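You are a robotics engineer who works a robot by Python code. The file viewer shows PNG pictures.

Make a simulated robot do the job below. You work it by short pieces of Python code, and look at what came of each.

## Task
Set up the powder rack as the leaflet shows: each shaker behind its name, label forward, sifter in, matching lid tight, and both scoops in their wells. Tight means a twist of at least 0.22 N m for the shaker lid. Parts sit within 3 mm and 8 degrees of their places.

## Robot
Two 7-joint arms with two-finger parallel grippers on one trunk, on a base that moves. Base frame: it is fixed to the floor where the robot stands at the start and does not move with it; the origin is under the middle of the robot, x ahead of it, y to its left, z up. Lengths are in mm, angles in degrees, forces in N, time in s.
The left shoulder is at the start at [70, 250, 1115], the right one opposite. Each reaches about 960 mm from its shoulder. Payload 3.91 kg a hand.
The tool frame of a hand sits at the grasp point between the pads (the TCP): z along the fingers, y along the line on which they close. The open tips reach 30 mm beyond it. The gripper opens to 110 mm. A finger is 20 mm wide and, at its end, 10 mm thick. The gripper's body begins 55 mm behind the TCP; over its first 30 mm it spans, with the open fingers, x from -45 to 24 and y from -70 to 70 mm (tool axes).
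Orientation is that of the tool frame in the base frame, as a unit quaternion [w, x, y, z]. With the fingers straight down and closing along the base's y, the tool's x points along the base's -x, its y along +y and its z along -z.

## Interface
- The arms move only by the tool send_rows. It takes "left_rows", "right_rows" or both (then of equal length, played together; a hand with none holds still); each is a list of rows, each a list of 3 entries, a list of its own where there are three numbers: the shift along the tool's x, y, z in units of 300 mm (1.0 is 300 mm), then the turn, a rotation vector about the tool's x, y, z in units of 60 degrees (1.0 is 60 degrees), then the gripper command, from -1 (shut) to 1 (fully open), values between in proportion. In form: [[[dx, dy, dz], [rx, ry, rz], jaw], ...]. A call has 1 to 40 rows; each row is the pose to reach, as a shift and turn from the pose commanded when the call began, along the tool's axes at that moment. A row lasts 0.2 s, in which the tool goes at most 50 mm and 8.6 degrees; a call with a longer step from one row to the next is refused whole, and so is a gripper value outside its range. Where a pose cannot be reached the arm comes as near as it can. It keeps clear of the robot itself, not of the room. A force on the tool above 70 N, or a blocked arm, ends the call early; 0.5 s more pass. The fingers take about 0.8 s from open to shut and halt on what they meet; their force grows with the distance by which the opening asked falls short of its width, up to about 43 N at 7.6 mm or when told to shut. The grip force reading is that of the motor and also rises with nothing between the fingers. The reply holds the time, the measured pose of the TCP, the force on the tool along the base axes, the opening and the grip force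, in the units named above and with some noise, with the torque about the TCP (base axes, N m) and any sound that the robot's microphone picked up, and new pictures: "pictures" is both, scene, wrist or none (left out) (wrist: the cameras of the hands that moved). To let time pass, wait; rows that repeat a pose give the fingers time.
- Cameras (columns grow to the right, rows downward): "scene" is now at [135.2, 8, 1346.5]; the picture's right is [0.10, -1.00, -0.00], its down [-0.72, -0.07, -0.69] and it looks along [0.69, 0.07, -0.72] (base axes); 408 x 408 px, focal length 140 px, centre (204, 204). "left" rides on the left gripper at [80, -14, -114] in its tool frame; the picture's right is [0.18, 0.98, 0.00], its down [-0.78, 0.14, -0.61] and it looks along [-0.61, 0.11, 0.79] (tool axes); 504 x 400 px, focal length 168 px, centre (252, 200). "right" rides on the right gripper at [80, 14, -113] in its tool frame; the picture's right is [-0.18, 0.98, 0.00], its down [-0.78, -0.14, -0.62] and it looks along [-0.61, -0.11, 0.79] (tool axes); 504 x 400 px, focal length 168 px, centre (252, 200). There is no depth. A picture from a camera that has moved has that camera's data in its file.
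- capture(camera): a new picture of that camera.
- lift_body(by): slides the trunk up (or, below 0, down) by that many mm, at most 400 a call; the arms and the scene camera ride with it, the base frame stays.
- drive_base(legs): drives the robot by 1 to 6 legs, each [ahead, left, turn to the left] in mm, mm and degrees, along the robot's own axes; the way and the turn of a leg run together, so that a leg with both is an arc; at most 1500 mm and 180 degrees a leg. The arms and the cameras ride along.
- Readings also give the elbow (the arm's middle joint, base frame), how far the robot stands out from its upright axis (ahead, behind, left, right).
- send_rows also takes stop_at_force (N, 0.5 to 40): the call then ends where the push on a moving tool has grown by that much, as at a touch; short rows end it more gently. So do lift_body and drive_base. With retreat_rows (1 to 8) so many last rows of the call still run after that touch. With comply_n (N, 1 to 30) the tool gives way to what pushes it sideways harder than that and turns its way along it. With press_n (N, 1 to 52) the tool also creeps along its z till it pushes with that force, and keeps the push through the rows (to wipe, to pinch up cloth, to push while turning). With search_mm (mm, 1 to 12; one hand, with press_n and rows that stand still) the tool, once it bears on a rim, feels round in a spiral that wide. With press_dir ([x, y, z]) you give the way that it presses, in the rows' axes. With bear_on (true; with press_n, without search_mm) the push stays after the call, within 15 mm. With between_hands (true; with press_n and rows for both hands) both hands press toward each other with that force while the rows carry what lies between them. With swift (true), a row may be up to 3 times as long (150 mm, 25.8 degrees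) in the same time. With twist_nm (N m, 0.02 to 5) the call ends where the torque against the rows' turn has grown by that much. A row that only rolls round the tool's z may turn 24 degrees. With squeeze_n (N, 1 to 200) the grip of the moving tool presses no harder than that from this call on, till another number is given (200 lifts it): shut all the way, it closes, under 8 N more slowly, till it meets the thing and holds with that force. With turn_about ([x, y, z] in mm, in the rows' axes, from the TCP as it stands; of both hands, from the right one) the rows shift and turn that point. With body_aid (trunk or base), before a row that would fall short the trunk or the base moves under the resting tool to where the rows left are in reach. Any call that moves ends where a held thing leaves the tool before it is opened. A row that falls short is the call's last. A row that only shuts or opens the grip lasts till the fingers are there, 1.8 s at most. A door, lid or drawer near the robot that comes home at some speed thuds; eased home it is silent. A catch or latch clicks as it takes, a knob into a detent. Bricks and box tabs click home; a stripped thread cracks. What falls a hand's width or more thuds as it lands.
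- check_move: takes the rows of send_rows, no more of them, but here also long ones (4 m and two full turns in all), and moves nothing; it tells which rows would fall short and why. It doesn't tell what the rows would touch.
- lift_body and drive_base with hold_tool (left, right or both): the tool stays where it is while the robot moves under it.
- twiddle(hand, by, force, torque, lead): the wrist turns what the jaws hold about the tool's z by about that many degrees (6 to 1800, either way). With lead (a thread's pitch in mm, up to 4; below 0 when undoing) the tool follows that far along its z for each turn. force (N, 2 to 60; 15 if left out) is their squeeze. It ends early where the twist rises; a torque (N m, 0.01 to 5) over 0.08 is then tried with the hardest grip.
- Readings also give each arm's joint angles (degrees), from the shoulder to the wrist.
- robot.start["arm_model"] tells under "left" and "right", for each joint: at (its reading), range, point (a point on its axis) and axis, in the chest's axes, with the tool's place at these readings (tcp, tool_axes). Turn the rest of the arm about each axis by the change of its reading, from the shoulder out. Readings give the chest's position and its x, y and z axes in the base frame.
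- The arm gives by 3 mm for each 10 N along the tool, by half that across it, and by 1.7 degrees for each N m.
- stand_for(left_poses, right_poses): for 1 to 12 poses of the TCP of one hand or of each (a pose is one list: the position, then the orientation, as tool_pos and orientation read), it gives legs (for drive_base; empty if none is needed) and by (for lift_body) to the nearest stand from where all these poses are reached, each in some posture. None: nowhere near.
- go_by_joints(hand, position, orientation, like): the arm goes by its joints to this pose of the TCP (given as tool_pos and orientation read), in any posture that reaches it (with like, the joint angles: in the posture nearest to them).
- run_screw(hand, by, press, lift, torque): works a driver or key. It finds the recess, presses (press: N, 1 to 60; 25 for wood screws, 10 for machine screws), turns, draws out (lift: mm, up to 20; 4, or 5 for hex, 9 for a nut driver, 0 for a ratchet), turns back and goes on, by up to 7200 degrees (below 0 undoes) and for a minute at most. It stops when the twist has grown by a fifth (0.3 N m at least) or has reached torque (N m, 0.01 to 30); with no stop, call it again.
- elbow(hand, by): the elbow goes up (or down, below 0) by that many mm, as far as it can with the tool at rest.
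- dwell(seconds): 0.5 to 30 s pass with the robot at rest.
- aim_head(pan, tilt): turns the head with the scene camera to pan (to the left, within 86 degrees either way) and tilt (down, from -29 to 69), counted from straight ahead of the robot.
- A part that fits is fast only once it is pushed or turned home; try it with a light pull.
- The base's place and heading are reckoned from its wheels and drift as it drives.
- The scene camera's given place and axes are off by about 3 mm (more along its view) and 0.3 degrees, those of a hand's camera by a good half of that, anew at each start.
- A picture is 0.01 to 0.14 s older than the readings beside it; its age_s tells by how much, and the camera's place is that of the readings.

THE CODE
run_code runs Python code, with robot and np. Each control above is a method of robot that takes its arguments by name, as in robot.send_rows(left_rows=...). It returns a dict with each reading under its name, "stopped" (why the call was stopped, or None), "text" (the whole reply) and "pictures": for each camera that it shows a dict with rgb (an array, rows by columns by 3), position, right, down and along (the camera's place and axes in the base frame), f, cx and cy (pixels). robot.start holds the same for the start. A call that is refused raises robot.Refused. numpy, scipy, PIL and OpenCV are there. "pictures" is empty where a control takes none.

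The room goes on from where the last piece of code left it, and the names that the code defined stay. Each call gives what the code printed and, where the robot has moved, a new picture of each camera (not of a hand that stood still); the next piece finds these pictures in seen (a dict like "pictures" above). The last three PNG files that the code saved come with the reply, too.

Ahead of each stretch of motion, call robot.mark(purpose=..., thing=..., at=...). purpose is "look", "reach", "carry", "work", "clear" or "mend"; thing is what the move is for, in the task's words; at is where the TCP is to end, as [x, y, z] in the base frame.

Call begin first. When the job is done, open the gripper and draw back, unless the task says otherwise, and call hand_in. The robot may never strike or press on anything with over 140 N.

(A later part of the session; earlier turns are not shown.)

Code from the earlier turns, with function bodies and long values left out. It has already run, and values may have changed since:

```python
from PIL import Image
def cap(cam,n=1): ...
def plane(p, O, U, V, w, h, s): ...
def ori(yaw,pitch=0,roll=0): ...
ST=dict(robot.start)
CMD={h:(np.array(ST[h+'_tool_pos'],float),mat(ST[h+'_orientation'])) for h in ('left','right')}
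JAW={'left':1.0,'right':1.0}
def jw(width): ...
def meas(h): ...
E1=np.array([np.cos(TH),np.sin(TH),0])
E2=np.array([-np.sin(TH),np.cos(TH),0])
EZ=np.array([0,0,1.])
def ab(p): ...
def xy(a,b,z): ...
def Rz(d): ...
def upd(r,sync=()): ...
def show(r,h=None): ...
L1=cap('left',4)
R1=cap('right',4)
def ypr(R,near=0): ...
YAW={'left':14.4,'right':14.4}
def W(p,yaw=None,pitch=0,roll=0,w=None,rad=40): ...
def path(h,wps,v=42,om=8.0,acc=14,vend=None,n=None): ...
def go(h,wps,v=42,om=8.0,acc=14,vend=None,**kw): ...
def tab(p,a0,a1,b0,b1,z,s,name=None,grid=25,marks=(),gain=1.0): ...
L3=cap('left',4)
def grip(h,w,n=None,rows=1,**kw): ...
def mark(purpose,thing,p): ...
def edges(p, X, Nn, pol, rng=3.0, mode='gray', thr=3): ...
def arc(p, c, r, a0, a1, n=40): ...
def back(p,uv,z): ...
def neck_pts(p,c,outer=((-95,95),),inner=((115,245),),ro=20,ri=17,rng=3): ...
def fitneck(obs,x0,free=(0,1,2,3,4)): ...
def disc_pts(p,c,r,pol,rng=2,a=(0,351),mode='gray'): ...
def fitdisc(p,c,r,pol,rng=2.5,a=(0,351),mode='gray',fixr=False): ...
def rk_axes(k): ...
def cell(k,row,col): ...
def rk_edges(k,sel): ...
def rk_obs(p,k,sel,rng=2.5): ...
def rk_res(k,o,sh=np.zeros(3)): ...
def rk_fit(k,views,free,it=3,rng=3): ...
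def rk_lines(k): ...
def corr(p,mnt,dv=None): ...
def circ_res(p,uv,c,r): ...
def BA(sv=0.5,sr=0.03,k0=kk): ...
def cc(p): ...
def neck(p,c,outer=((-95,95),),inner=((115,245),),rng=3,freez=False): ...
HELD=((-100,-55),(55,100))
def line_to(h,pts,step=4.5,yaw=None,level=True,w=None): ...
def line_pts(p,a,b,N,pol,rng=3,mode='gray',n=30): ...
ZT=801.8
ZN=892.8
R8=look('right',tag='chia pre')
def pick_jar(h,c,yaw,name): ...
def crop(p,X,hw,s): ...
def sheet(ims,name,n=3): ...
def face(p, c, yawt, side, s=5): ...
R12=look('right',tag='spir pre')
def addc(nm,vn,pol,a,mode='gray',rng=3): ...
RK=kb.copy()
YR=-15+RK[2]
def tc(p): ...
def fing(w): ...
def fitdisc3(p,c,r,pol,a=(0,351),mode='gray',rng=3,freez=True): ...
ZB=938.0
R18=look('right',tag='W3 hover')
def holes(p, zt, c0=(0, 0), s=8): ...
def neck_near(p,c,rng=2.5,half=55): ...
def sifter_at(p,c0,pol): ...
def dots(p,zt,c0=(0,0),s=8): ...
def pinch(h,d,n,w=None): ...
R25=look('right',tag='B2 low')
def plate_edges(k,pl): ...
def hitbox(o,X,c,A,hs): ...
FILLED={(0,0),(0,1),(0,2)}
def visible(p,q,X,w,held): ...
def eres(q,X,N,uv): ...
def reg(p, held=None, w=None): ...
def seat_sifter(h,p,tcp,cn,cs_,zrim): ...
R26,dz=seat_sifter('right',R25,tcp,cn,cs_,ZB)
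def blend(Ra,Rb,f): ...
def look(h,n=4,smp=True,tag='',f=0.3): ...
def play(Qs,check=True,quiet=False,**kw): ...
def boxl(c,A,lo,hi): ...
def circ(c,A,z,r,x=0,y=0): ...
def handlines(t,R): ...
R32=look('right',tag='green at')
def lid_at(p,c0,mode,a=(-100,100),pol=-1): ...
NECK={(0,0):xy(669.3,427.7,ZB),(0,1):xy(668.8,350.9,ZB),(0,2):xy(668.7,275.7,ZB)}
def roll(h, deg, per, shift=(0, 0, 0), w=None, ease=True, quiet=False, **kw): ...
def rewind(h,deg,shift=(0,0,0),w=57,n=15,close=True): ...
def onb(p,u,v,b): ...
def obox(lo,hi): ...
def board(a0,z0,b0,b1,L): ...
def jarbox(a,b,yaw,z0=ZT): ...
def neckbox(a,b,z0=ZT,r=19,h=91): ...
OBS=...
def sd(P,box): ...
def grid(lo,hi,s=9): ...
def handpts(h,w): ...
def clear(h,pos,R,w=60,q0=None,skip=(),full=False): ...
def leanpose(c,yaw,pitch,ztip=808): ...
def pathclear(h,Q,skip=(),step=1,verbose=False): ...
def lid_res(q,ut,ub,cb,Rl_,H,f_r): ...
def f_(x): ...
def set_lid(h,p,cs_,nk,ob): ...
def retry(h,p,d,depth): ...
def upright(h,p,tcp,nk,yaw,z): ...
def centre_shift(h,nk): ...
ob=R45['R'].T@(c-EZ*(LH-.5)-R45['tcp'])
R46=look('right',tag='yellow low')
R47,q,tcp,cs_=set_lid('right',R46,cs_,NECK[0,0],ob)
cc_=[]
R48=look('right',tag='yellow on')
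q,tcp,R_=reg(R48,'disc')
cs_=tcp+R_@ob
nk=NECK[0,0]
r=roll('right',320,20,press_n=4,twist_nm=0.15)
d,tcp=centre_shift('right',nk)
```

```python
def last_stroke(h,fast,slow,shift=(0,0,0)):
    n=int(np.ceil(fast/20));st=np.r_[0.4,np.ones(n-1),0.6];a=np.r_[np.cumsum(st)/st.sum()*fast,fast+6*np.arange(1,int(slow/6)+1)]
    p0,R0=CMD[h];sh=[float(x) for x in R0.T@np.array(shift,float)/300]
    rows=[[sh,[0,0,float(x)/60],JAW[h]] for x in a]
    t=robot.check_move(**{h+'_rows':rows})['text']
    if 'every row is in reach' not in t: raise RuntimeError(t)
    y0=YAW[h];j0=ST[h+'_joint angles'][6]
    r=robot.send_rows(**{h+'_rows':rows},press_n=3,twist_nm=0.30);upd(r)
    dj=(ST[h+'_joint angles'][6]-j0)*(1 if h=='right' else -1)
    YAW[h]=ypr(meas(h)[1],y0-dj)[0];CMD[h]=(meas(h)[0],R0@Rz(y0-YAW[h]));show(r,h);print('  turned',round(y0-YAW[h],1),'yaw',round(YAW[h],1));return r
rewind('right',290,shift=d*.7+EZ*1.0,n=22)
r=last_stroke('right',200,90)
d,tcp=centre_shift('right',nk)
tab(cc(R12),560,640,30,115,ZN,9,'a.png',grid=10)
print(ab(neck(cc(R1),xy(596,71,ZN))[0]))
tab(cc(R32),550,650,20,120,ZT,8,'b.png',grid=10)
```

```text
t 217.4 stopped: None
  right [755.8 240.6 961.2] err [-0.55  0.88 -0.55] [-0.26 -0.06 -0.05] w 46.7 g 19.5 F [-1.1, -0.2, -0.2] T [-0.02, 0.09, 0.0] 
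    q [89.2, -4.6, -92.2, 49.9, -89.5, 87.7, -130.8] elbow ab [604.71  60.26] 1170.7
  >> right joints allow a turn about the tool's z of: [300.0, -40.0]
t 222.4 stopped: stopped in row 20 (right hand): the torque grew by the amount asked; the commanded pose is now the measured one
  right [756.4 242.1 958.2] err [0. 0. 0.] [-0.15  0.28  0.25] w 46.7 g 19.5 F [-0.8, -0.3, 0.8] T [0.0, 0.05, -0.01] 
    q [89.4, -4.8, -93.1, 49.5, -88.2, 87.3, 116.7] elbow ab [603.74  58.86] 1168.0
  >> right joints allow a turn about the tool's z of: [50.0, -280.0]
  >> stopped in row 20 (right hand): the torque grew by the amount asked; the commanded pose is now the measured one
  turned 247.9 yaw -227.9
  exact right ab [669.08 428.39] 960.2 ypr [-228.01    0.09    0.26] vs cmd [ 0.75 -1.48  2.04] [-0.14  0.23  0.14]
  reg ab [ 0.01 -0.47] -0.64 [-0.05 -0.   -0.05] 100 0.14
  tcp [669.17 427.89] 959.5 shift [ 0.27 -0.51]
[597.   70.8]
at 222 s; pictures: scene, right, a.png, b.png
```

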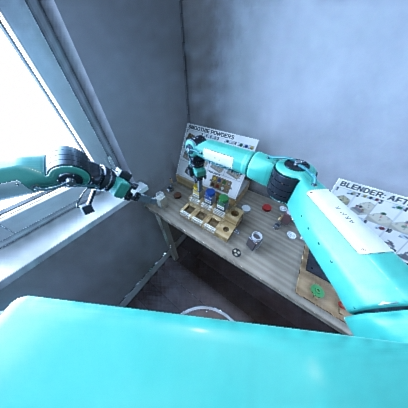

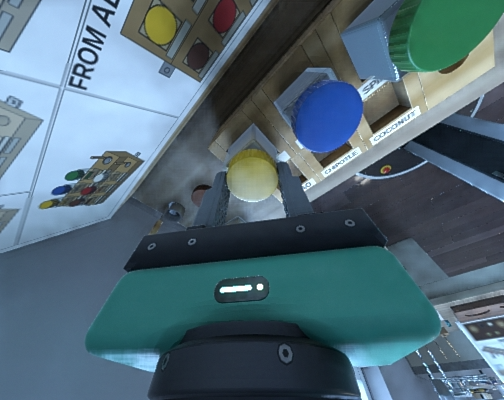

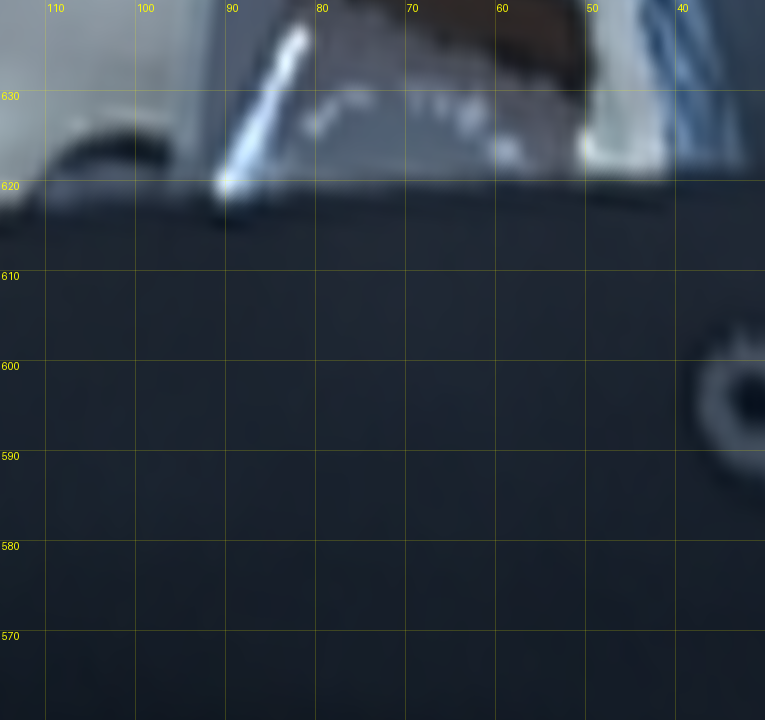

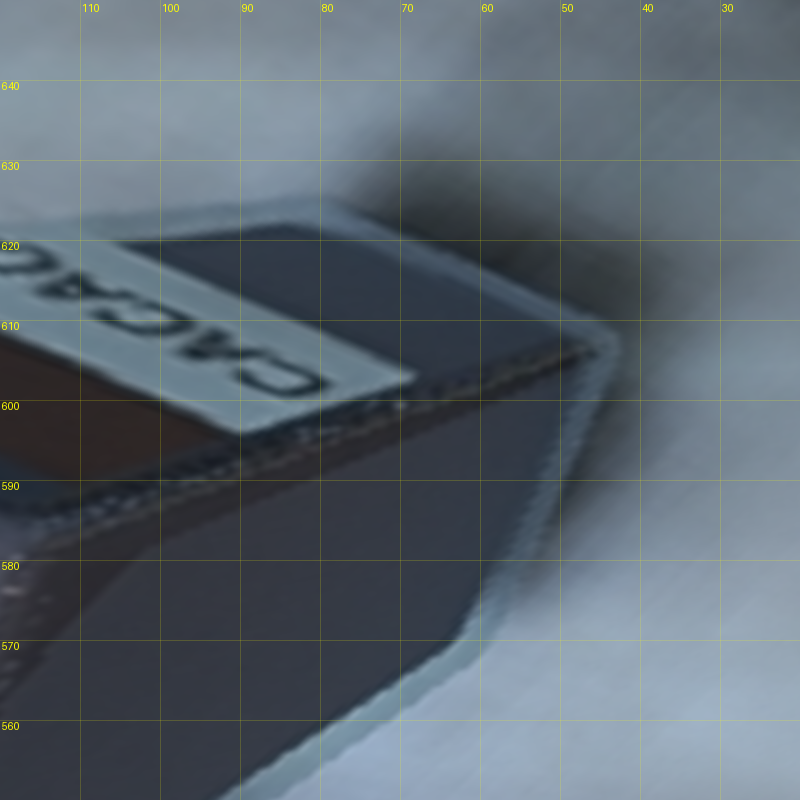

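```python
t=CMD['right'][0];y0=YAW['right']
pre=xy(596.5,71,940)
Q=path('right',[W(t+EZ*40,y0,w=56,rad=25),W(xy(610,150,1000),-220,w=62,rad=80),W(pre,-218.7,w=62)],vend=.6);Q[:1,6]=jw(56)
w_,q_=pathclear('right',Q,skip=('jar00',));print(len(Q),w_,q_)
assert w_[0][0][0]>=6
mark('clear','yellow lid',t+EZ*40)
grip('right',56,quiet=True)
mark('reach','cacao shaker',pre-EZ*65)
play({'right':Q})
R49=look('right',tag='cacao pre')
c,e=neck(cc(R49),xy(596.5,71,ZN));print(ab(c),e)
tab(cc(R49),565,655,20,110,ZN,9,'a.png',grid=10,marks=[(*ab(c),20.1)])
```

```text
14 [((14.0, 'fing', 'jar01'), 0), ((18.0, 'fing', 'cacaon'), 13), ((20.0, 'fing', 'cacaon'), 12)] [ 89.  48. -96. 123. -95.  85. 128.]
t 226.3 stopped: None
  right [594.1 -87.8 937.7] err [-0.45 -2.   -2.3 ] [0.04 0.11 0.27] w 61.6 g 0.1 F [-0.8, 0.1, -0.1] T [0.01, 0.01, -0.01] 
    q [89.4, 48.5, -96.3, 123.9, -94.2, 84.5, 128.4] elbow ab [ 670.91 -293.45] 1165.3
  >> right joints allow a turn about the tool's z of: [40.0, -300.0]
  exact right ab [598.12  67.69] 938.3 ypr [-218.38    0.06   -0.  ] vs cmd [ 0.71 -3.62 -1.74] [0.04 0.04 0.32]
[596.25  69.44] 0.193353573203328
at 226 s; pictures: scene, right, a.png
```

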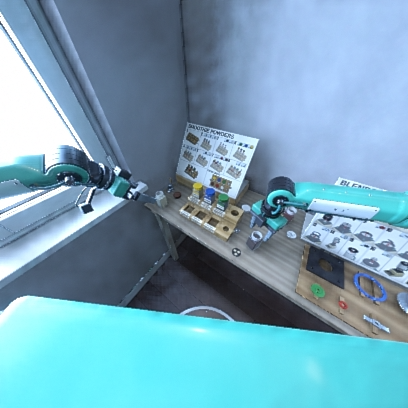

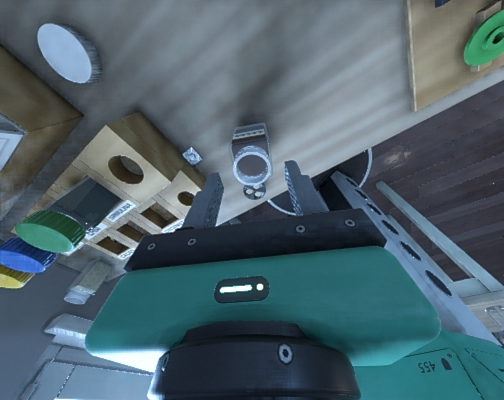

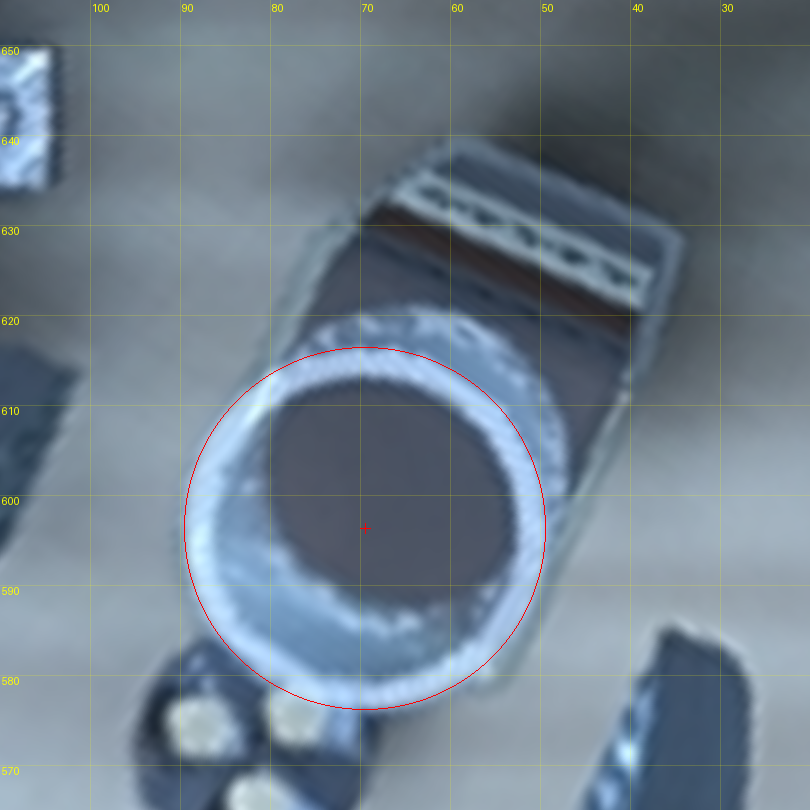

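```python
def shrink(d):
    d=np.array([d[0],d[1],0.]);n=np.linalg.norm(d);return d*max(0.65,1-0.6/max(n,1e-6))
def label_slope(q,cj,zb,yawtool):
    # direction of the label's lower edge, from the picture
    R_=Rz(yawtool);c=np.array([cj[0],cj[1],zb+33])-R_[:,0]*23.2;X=c+np.outer(np.linspace(-17,17,20),R_[:,1])
    uv,k=edges(q,X,np.tile(EZ,(20,1)),1,3,(0,0,1),thr=5);P=(back(q,uv,c[2])-c)@R_
    return -np.degrees(np.polyfit(P[:,1],P[:,0],1)[0]),len(k),np.median(P[:,0])
def jar_hover(h,p,rc,off,zg):
    q,tcp,R_=reg(p,'jar');c,e=neck(q,tcp+R_@off,HELD,freez=True);cl=cell(RK,*rc)
    c0,e=neck(q,tcp+R_@[off[0],off[1],off[2]+1.0],HELD);c=(c+c0)/2
    bot=c+R_[:,2]*0;zb=tcp[2]-(zg-ZT);yt=ypr(R_,YAW[h])[0]
    print('jar',ab(c),'in tool',R_.T@(c-tcp),'cell',ab(cl),'gap',round(zb-cl[2],1),'tool yaw',round(yt,2),'label',label_slope(q,c,zb,yt))
    return q,tcp,c,zb
R50,off=pick_jar('right',c,-218.6,'cacao shaker');zg=(R50['tcp'][2]+ST['right_tool_pos'][2])/2;off[2]=zg-ZN
tgt=cell(RK,1,0)-ori(YR)@[off[0]-0.6,0,0];tgt[2]=836+(zg-ZT)+8
t=CMD['right'][0]
Q=path('right',[W(t+EZ*80,-215,rad=35),W(xy(572,250,960),-110,rad=90),W([*tgt[:2],955],YR,rad=25),W(tgt,YR)],om=8.4,vend=.5)
w_,q_=pathclear('right',Q,skip=('cacao','cacaon'),step=2);print(len(Q),w_,q_);assert w_[0][0][0]>=8
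mark('carry','cacao shaker',tgt-EZ*31)
play({'right':Q})
R51=look('right',tag='cacao low')
q,tcp,cj,zb=jar_hover('right',R51,(1,0),off,zg)
tab(q,535,615,380,475,836,10,'a.png',grid=5)
```

```text
t 229.2 stopped: None
  right [592.1 -84.9 875.8] err [-1.81  2.34  0.8 ] [0.01 0.36 0.17] w 45.6 g 25.6 F [-1.3, 1.5, 1.6] T [0.06, 0.01, -0.01] 
    q [83.1, 47.4, -99.3, 121.8, -101.6, 80.3, 128.5] elbow ab [ 670.29 -285.34] 1134.2
  >> right joints allow a turn about the tool's z of: [40.0, -300.0]
  exact right ab [596.86  70.06] 875.8 ypr [-218.46    0.17    0.14] vs cmd [0.75 0.44 0.77] [-0.    0.22  0.14]
in hand [ -0.41   0.26 -17.02] 0.19
free z [ -0.75   0.21 -16.58] 0.16
31 [((34.0, 'fing', 'jar01'), 20), ((34.0, 'fing', 'jar02'), 18), ((35.0, 'motor', 'jar00'), 30)] [ 86.  -5. -94.  62. -91.  85. -84.]
t 235.9 stopped: None
  right [671.9 264.5 918.7] err [-2.17  3.23  0.71] [0.13 0.1  0.16] w 45.6 g 25.9 F [0.0, -0.1, -1.5] T [0.04, 0.0, -0.01] 
    q [86.0, -4.5, -94.5, 63.2, -91.7, 84.1, -83.1] elbow ab [606.44  56.48] 1148.1
  >> right joints allow a turn about the tool's z of: [250.0, -80.0]
  exact right ab [581.91 430.22] 918.6 ypr [-14.56  -0.14   0.2 ] vs cmd [-0.64  3.68  0.64] [0.23 0.09 0.08]
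  reg ab [-0.49 -0.87] -0.36 [-0.04  0.03  0.02] 184 0.1
jar [582.51 429.45] in tool [ -1.07   0.2  -16.27] cell [584.49 426.83] gap 8.1 tool yaw -14.54 label (np.float64(0.016754650438090723), 20, np.float64(-0.7318816147935631))
at 236 s; pictures: scene, right, a.png
```

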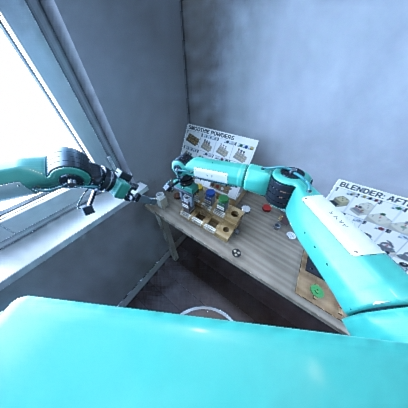

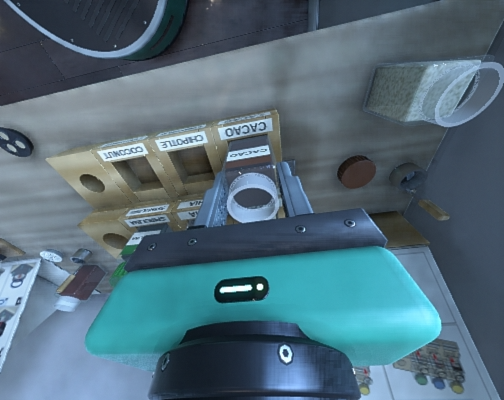

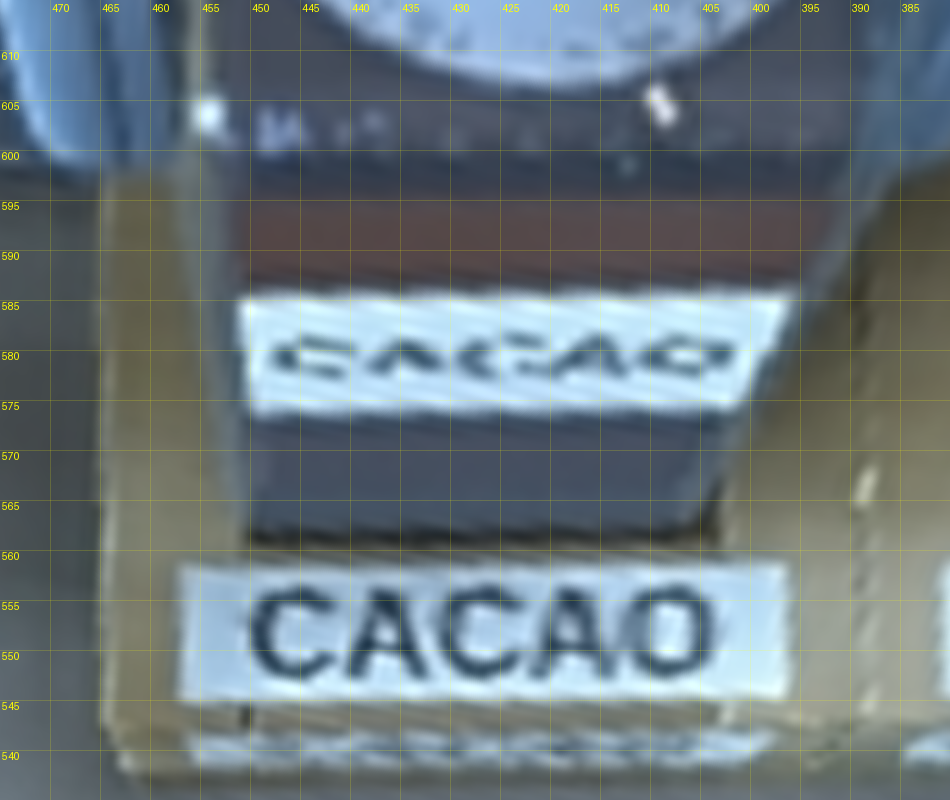

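```python
def seat_jar(h,p,cj,zb,rc,off,extra=(0,0,0),dyaw=0):
    cl=cell(RK,*rc);d=shrink(cl-cj+extra);t0=p['tcp']+d;gap=zb-cl[2]
    r=play({h:line_to(h,[t0-EZ*max(gap-4,0),t0-EZ*(gap+29)],yaw=YAW[h]+dyaw if dyaw else None,level=False)},stop_at_force=6)
    p2=look(h,tag='jar seated');q,tcp,R_=reg(p2,'jar');c,e=neck(q,tcp+R_@[off[0],off[1],off[2]+.6],HELD)
    print('jar',ab(c),'cell',ab(cl),'neck above the rack top',round(c[2]-cl[2],1),'(68 when seated)')
    return p2,c
R52,cj=seat_jar('right',R51,cj,zb,(1,0),off,E1*.3)
```

```text
t 238.4 stopped: stopped in row 10 (right hand): the force on the tool changed by as much as was asked; the commanded pose now lies on the row's line, as far along as the tool got
  right [675.1 262.7 888.2] err [0. 0. 0.] [ 0.16 -0.06  0.14] w 45.6 g 25.8 F [1.2, 0.9, -1.9] T [0.02, -0.11, 0.02] 
    q [83.8, -4.5, -96.0, 62.5, -93.1, 81.9, -83.5] elbow ab [604.46  57.71] 1130.2
  >> right joints allow a turn about the tool's z of: [260.0, -80.0]
  >> stopped in row 10 (right hand): the force on the tool changed by as much as was asked; the commanded pose now lies on the row's line, as far along as the tool got
  exact right ab [582.83 426.86] 888.5 ypr [-14.64  -0.06   0.17] vs cmd [-1.65 -1.23  0.34] [ 0.11 -0.01 -0.02]
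  reg ab [0.71 0.14] -0.68 [ 0.03 -0.06  0.05] 150 0.11
jar [584.58 427.29] cell [584.49 426.83] neck above the rack top 68.2 (68 when seated)
at 238 s; pictures: scene, right
```

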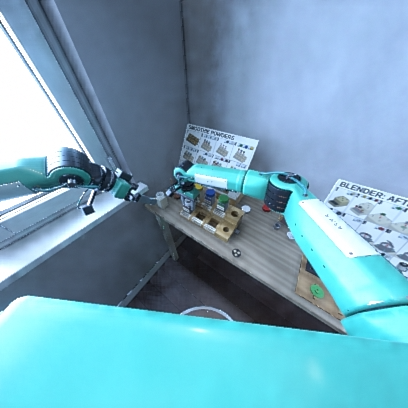

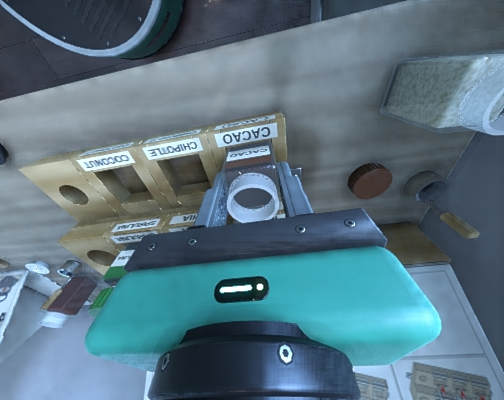

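```python
FILLED.add((1,0));NECK[1,0]=np.r_[cj[:2],904.0]
for k_ in('cacao','cacaon'): OBS.pop(k_)
OBS['jar10']=neckbox(*ab(cell(RK,1,0)),813,23,91)
cp,e=neck(cc(R8),xy(828,-17,ZN));print(ab(cp),e)
t=CMD['right'][0];y0=YAW['right']
pre=np.r_[cp[:2],945]
Q=path('right',[W(t+EZ*85,y0,w=58,rad=30),W(xy(600,200,985),-18,w=62,rad=80),W(pre+EZ*35,-22.5,w=62,rad=50),W(pre,-22.5,w=62)],vend=.6);Q[:2,6]=jw(58)
w_,q_=pathclear('right',Q,skip=('jar10',));print(len(Q),w_,q_,clear('right',np.r_[cp[:2],887],ori(-22.5),62,skip=('chip','chipn')))
assert w_[0][0][0]>=10
mark('clear','cacao shaker',t+EZ*85)
grip('right',58,quiet=True)
mark('reach','chipotle shaker',np.r_[cp[:2],887])
play({'right':Q})
R53=look('right',tag='chip pre')
c,e=neck(cc(R53),cp);print(ab(c),e)
tab(cc(R53),770,860,-65,30,ZN,9,'a.png',grid=10,marks=[(*ab(c),20.1)])
tab(cc(R8),790,870,-60,20,ZT,9,'b.png',grid=10)
```

```text
[827.67 -18.28] 0.08775744178368317
19 [((19.0, 'motor', 'jar00'), 0), ((23.0, 'fing', 'jar02'), 8), ((24.0, 'fing', 'chipn'), 18)] [  89.   56.  -94.   91.  -91.   85. -108.] [(19.0, 'body', 'leaf2'), (39.0, 'motor', 'leaf2'), (41.0, 'fing', 'leaf2')]
t 243.8 stopped: None
  right [ 794.9 -229.9  943.4] err [ 0.17  1.98 -1.6 ] [-0.07  0.25  0.24] w 61.8 g 0.1 F [0.6, -0.4, 0.2] T [0.0, -0.01, 0.03] 
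    q [87.1, 56.2, -92.6, 91.7, -91.8, 85.2, -107.6] elbow ab [ 649.31 -344.59] 1165.7
  >> right joints allow a turn about the tool's z of: [280.0, -60.0]
  exact right ab [827.95 -16.51] 944.4 ypr [-22.34  -0.09  -0.16] vs cmd [ 0.74  1.64 -0.63] [-0.11  0.14  0.16]
[826.72 -17.23] 0.11351168975759776
at 244 s; pictures: scene, right, a.png, b.png
```

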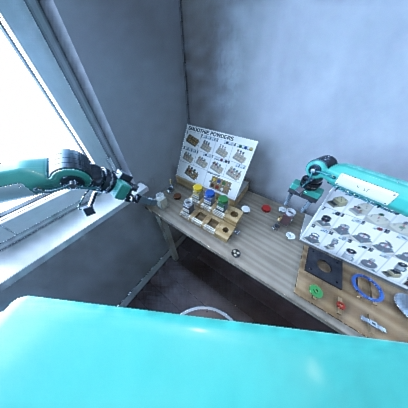

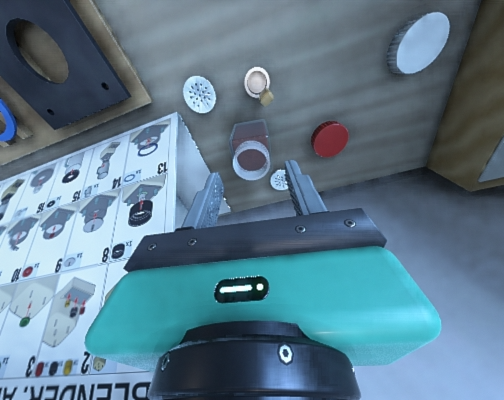

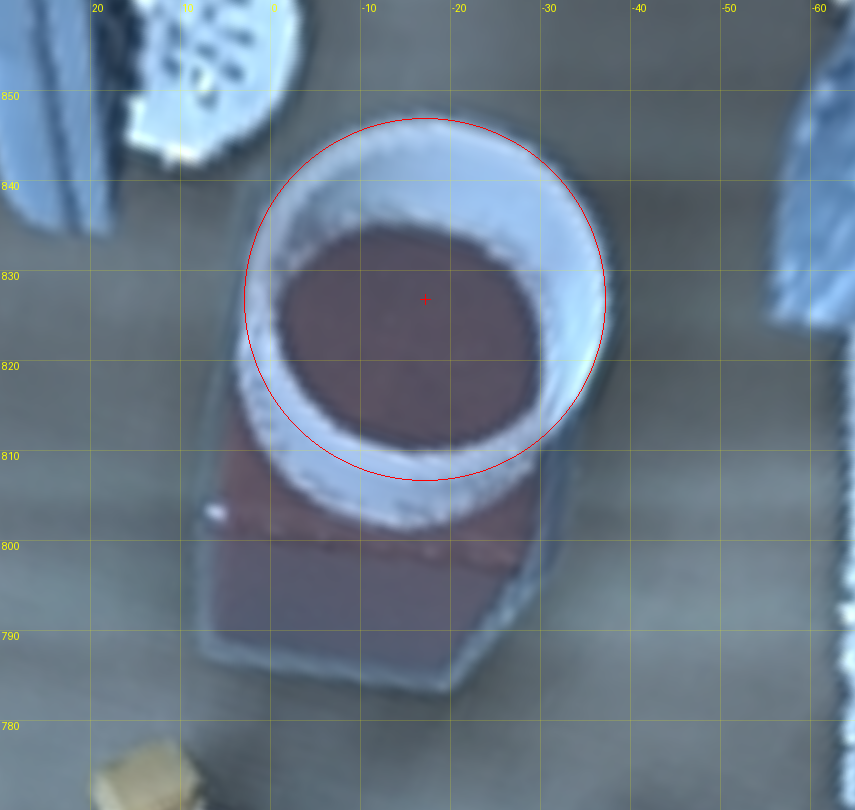

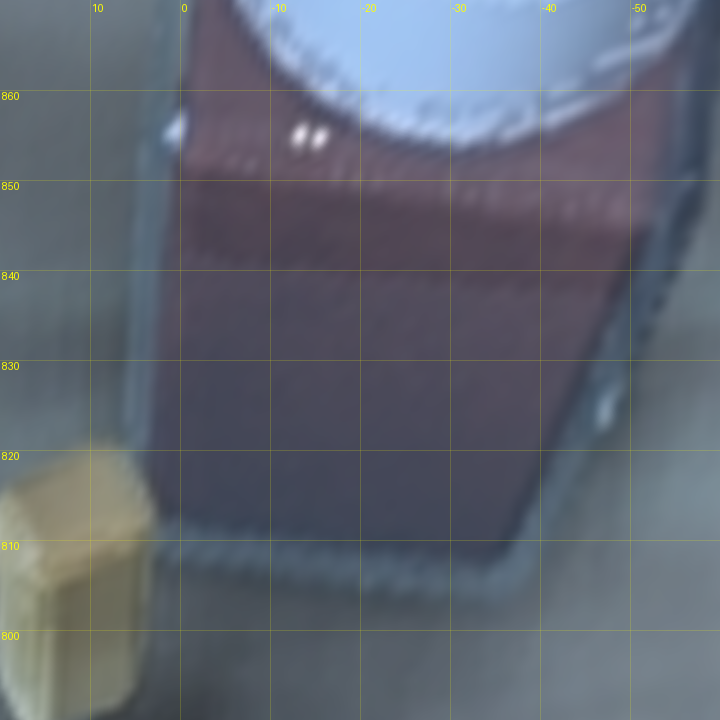

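```python
def pick_jar(h,c,yaw,name,z=875.):
    g=np.array([c[0],c[1],z]);mark('reach',name,g)
    go(h,[W(g+EZ*35,yaw,w=60,rad=20),W(g,yaw,w=60)],v=30,quiet=True)
    r=grip(h,0,30)
    assert 43<ST[h+'_width']<48,ST[h+'_width']
    p=look(h,tag=name+' held');zg=(p['tcp'][2]+ST[h+'_tool_pos'][2])/2
    c,e=neck(cc(p),p['tcp']+p['R']@[0,0,zg-ZN],HELD);off=p['R'].T@(c-p['tcp']);print('in hand',off,round(e,2))
    c2,e=neck(cc(p),c,HELD,freez=True);print('free z',p['R'].T@(c2-p['tcp']),round(e,2))
    return p,off,zg
R54,off,zg=pick_jar('right',c,-22.3,'chipotle shaker',887)
for k_ in('chip','chipn'): OBS.pop(k_)
tgt=cell(RK,1,1)-ori(YR-90)@[off[0]-0.5,0,0];tgt[2]=836+(zg-ZT)+8
t=CMD['right'][0]
Q=path('right',[W(t+EZ*105,-22.3,rad=35),W(xy(590,140,990),-90,rad=100),W([*tgt[:2],970],YR-90,rad=25),W(tgt,YR-90)],om=8.4,vend=.5)
w_,q_=pathclear('right',Q,step=2);print(len(Q),w_,q_,clear('right',tgt-EZ*31,ori(YR-90),57));assert w_[0][0][0]>=8
mark('carry','chipotle shaker',tgt-EZ*31)
play({'right':Q})
R55=look('right',tag='chip low')
q,tcp,cj,zb=jar_hover('right',R55,(1,1),off,zg)
L4=cap('left',4);L4['hand']='left'
sheet([face(L4,cj+EZ*0,0.36,180)],'b.png',1)
Image.fromarray(plane(cc(L4),xy(561,480,1000),-E2,-EZ,260,200,4)).save('b.png')
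tab(q,545,625,310,405,836,10,'a.png',grid=5)
```

```text
t 246.1 stopped: None
  right [ 794.1 -229.3  886.6] err [ 0.01  1.31 -0.4 ] [-0.13 -0.09 -0.07] w 45.6 g 27.7 F [1.1, -1.4, 0.0] T [-0.02, 0.0, 0.01] 
    q [82.1, 55.3, -93.8, 90.3, -94.8, 79.7, -107.6] elbow ab [ 651.51 -338.51] 1145.3
  >> right joints allow a turn about the tool's z of: [280.0, -60.0]
  exact right ab [827.53 -16.66] 886.9 ypr [-22.37   0.14  -0.08] vs cmd [ 0.93  0.34 -0.13] [-0.13 -0.1  -0.07]
in hand [ 1.08  0.16 -6.07] 0.23
free z [ 0.72  0.07 -5.52] 0.19
20 [((21.0, 'body', 'leaf2'), 0), ((24.0, 'fing', 'jar02'), 14), ((25.0, 'fing', 'jar01'), 16)] [ 86.   7. -93.  81. -94.  86.  13.] [(0.0, 'fing', 'rackb'), (8.0, 'body', 'jar01'), (19.0, 'fing', 'jar01')]
t 251.2 stopped: None
  right [654.7 186.1 930.5] err [-0.99 -0.81  1.57] [ 0.07 -0.09  0.1 ] w 45.6 g 27.7 F [-0.3, 0.1, -1.4] T [0.0, 0.01, 0.03] 
    q [87.3, 8.0, -94.2, 82.3, -92.4, 84.9, 13.5] elbow ab [650.19 -17.52] 1156.2
  >> right joints allow a turn about the tool's z of: [160.0, -180.0]
  exact right ab [584.99 348.85] 929.5 ypr [-104.51   -0.08    0.16] vs cmd [-0.35 -1.35  0.57] [ 0.04 -0.18  0.13]
  reg ab [0.43 0.53] 0.5 [ 0.01 -0.02 -0.  ] 63 0.1
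Traceback (most recent call last):
  File "code88", line 20, in <module>
    q,tcp,cj,zb=jar_hover('right',R55,(1,1),off,zg)
                ~~~~~~~~~^^^^^^^^^^^^^^^^^^^^^^^^^^
  File "code85", line 13, in jar_hover
    print('jar',ab(c),'in tool',R_.T@(c-tcp),'cell',ab(cl),'gap',round(zb-cl[2],1),'tool yaw',round(yt,2),'label',label_slope(q,c,zb,yt))
                                                                                                                  ~~~~~~~~~~~^^^^^^^^^^^
  File "code85", line 8, in label_slope
    return -np.degrees(np.polyfit(P[:,1],P[:,0],1)[0]),len(k),np.median(P[:,0])
                       ~~~~~~~~~~^^^^^^^^^^^^^^^^^
TypeError: expected non-empty vector for x
at 251 s; pictures: scene, right
```

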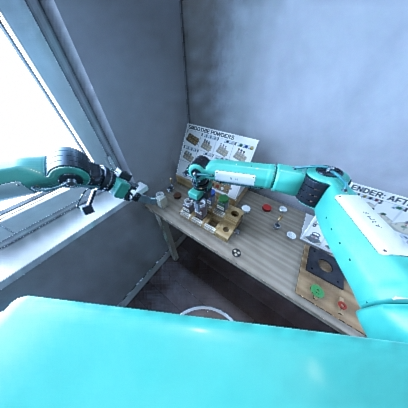

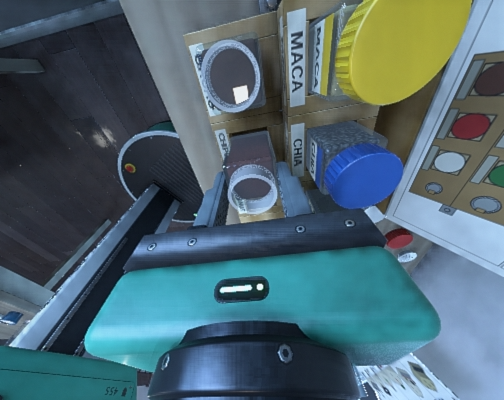

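```python
def jar_hover(h,p,rc,off,zg):
    q,tcp,R_=reg(p,'jar');c,e=neck(q,tcp+R_@off,HELD,freez=True);cl=cell(RK,*rc)
    c0,e=neck(q,tcp+R_@[off[0],off[1],off[2]+0.7],HELD);c=(c+c0)/2
    zb=tcp[2]-(zg-ZT);yt=ypr(R_,YAW[h])
    print('jar',ab(c),'in tool',R_.T@(c-tcp),'cell',ab(cl),'gap',round(zb-cl[2],1),'tool',yt)
    return q,tcp,c,zb
q,tcp,cj,zb=jar_hover('right',R55,(1,1),off,zg)
L4=cap('left',4);L4['hand']='left'
Image.fromarray(plane(cc(L4),xy(561,480,1000),-E2,-EZ,260,200,4)).save('b.png')
tab(q,545,625,310,405,836,10,'a.png',grid=5)
```

```text
reg ab [0.43 0.53] 0.5 [ 0.01 -0.02 -0.  ] 63 0.1
jar [585.6  350.13] in tool [ 0.74  0.17 -5.57] cell [584.97 350.83] gap 8.9 tool [-104.51   -0.1     0.18]
at 251 s; pictures: b.png, a.png
```

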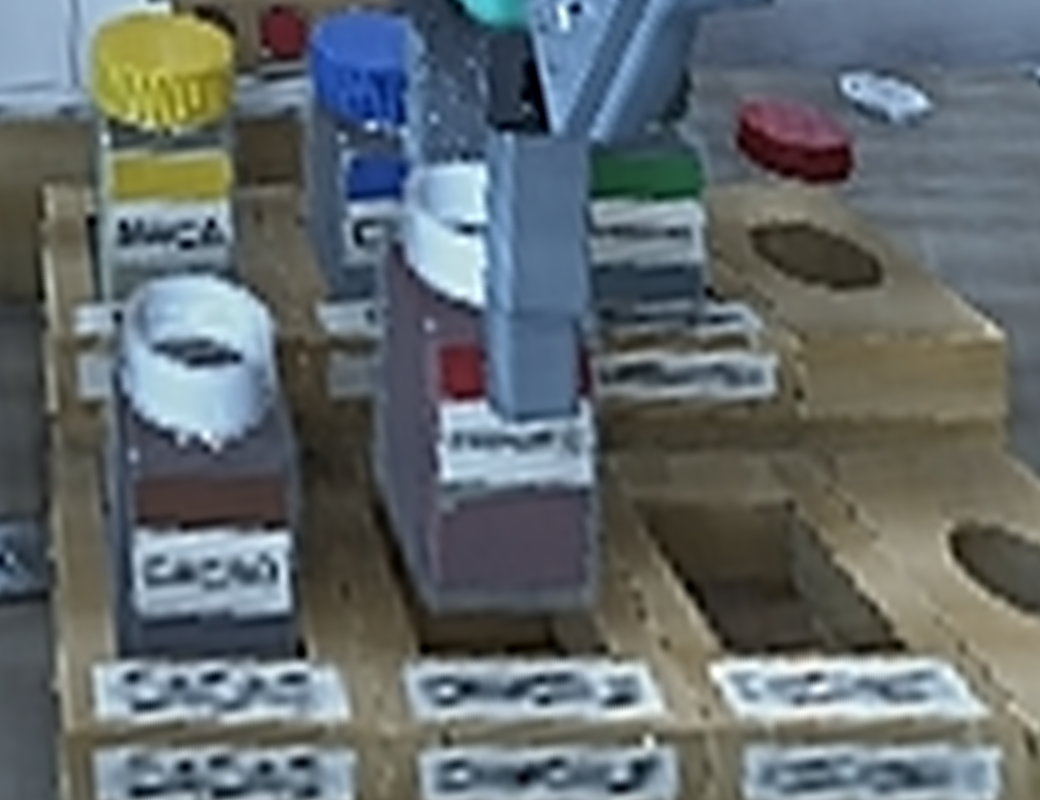

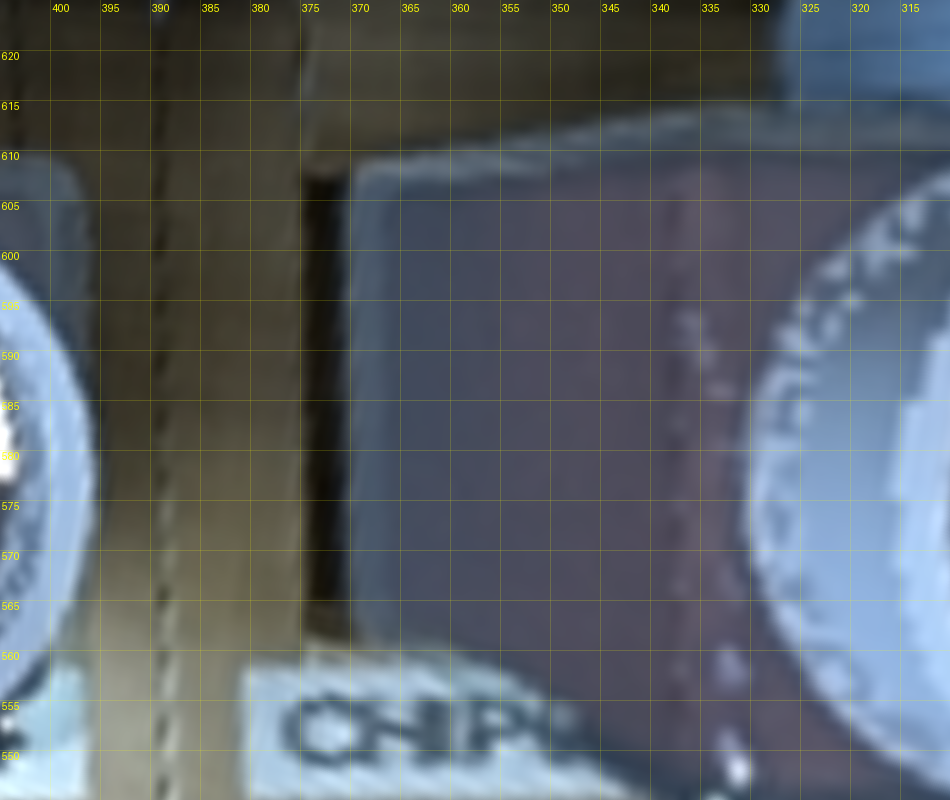

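```python
up=R55['R']@(R54['R'].T@EZ);ex=up*91;ex[2]=0;print(ab(ex))
R56,cj=seat_jar('right',R55,cj,zb,(1,1),off,ex*.7)
```

```text
[-0.38 -0.36]
t 252.7 stopped: stopped in row 5 (right hand): the force on the tool changed by as much as was asked; the commanded pose now lies on the row's line, as far along as the tool got
  right [653.4 184.7 918.8] err [0. 0. 0.] [ 0.06 -0.04  0.06] w 45.6 g 28.1 F [0.1, 0.9, -0.9] T [0.01, 0.03, -0.01] 
    q [86.6, 8.0, -94.7, 82.4, -93.1, 84.2, 13.6] elbow ab [648.78 -17.68] 1152.2
  >> right joints allow a turn about the tool's z of: [160.0, -180.0]
  >> stopped in row 5 (right hand): the force on the tool changed by as much as was asked; the commanded pose now lies on the row's line, as far along as the tool got
  exact right ab [584.08 348.76] 920.2 ypr [-104.53   -0.21    0.16] vs cmd [1.05 1.01 1.41] [ 0.15 -0.15  0.07]
  reg ab [-0.04 -0.07] 0.1 [-0.01 -0.01  0.02] 63 0.11
jar [584.24 349.29] cell [584.97 350.83] neck above the rack top 89.7 (68 when seated)
at 253 s; pictures: scene, right
```

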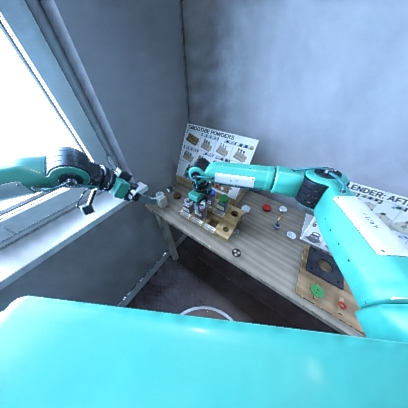

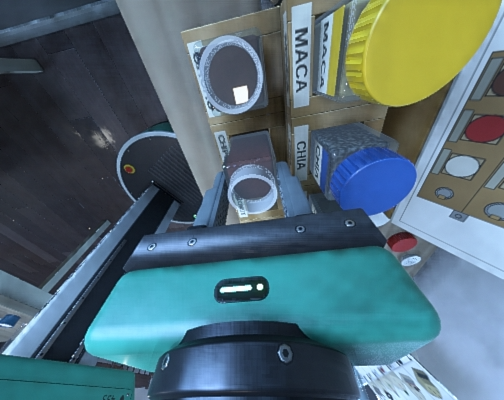

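```python
d=cell(RK,1,1)-cj+ex*.7;d[2]=0;print(ab(d))
t0=R56['tcp']+d*.85+EZ*0.7
r=play({'right':line_to('right',[t0,t0-EZ*1.5,t0-EZ*30],level=False)},stop_at_force=6)
R57=look('right',tag='chip seated');q,tcp,R_=reg(R57,'jar');cj,e=neck(q,tcp+R_@[off[0],off[1],off[2]+.6],HELD)
print('jar',ab(cj),'cell',ab(cell(RK,1,1)),'neck above the rack top',round(cj[2]-836.1,1))
```

```text
[0.45 1.28]
t 255.1 stopped: stopped in row 9 (right hand): the force on the tool changed by as much as was asked; the commanded pose now lies on the row's line, as far along as the tool got
  right [654.8 185.7 899.8] err [0. 0. 0.] [0.01 0.01 0.04] w 45.6 g 28.8 F [0.5, 0.5, 0.6] T [0.02, -0.02, -0.01] 
    q [84.9, 7.6, -95.7, 81.4, -94.4, 82.7, 13.3] elbow ab [650.76 -16.95] 1137.5
  >> right joints allow a turn about the tool's z of: [160.0, -180.0]
  >> stopped in row 9 (right hand): the force on the tool changed by as much as was asked; the commanded pose now lies on the row's line, as far along as the tool got
  exact right ab [584.85 349.33] 898.8 ypr [-104.6    0.     0.1] vs cmd [ 0.53  0.35 -0.96] [-0.09  0.   -0.02]
  reg ab [0.13 0.6 ] -0.39 [ 0.01 -0.02  0.02] 50 0.12
jar [585.2  350.58] cell [584.97 350.83] neck above the rack top 67.8
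at 255 s; pictures: scene, right
```

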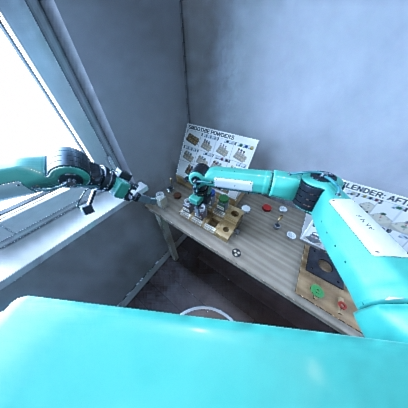

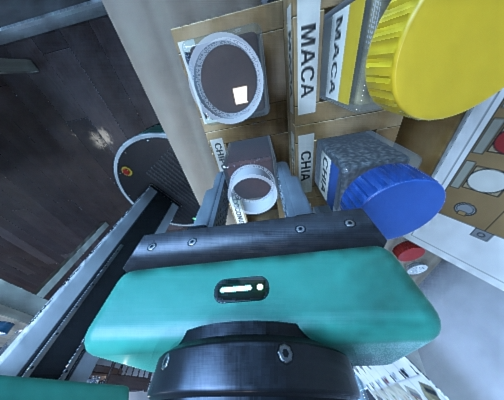

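```python
FILLED.add((1,1));NECK[1,1]=np.r_[cj[:2],904.0];OBS['jar11']=neckbox(*ab(cell(RK,1,1)),813,23,91)
for p in (R46,R47,R48,L1,L3,R51):
    c,e=neck(cc(p),xy(546,598,ZN),rng=4);print(ab(c),round(e,2))
tab(cc(R46),480,720,500,720,ZT,4,'a.png',grid=20,gain=1.4)
tab(cc(R51),480,720,500,720,ZT,4,'b.png',grid=20,gain=1.4)
cco=xy(546,598,0)
sheet([face(R46,cco,0,0),face(R48,cco,0,0),face(R18,cco,0,0),face(R51,cco,0,-90),face(L3,cco,0,180)],'c.png',5)
```

```text
[542.52 595.02] 0.12
[542.17 593.03] 0.43
[541.36 595.58] 0.22
[542.73 594.83] 0.16
[541.5  593.83] 0.44
[543.54 595.18] 0.14
at 255 s; pictures: a.png, b.png, c.png
```

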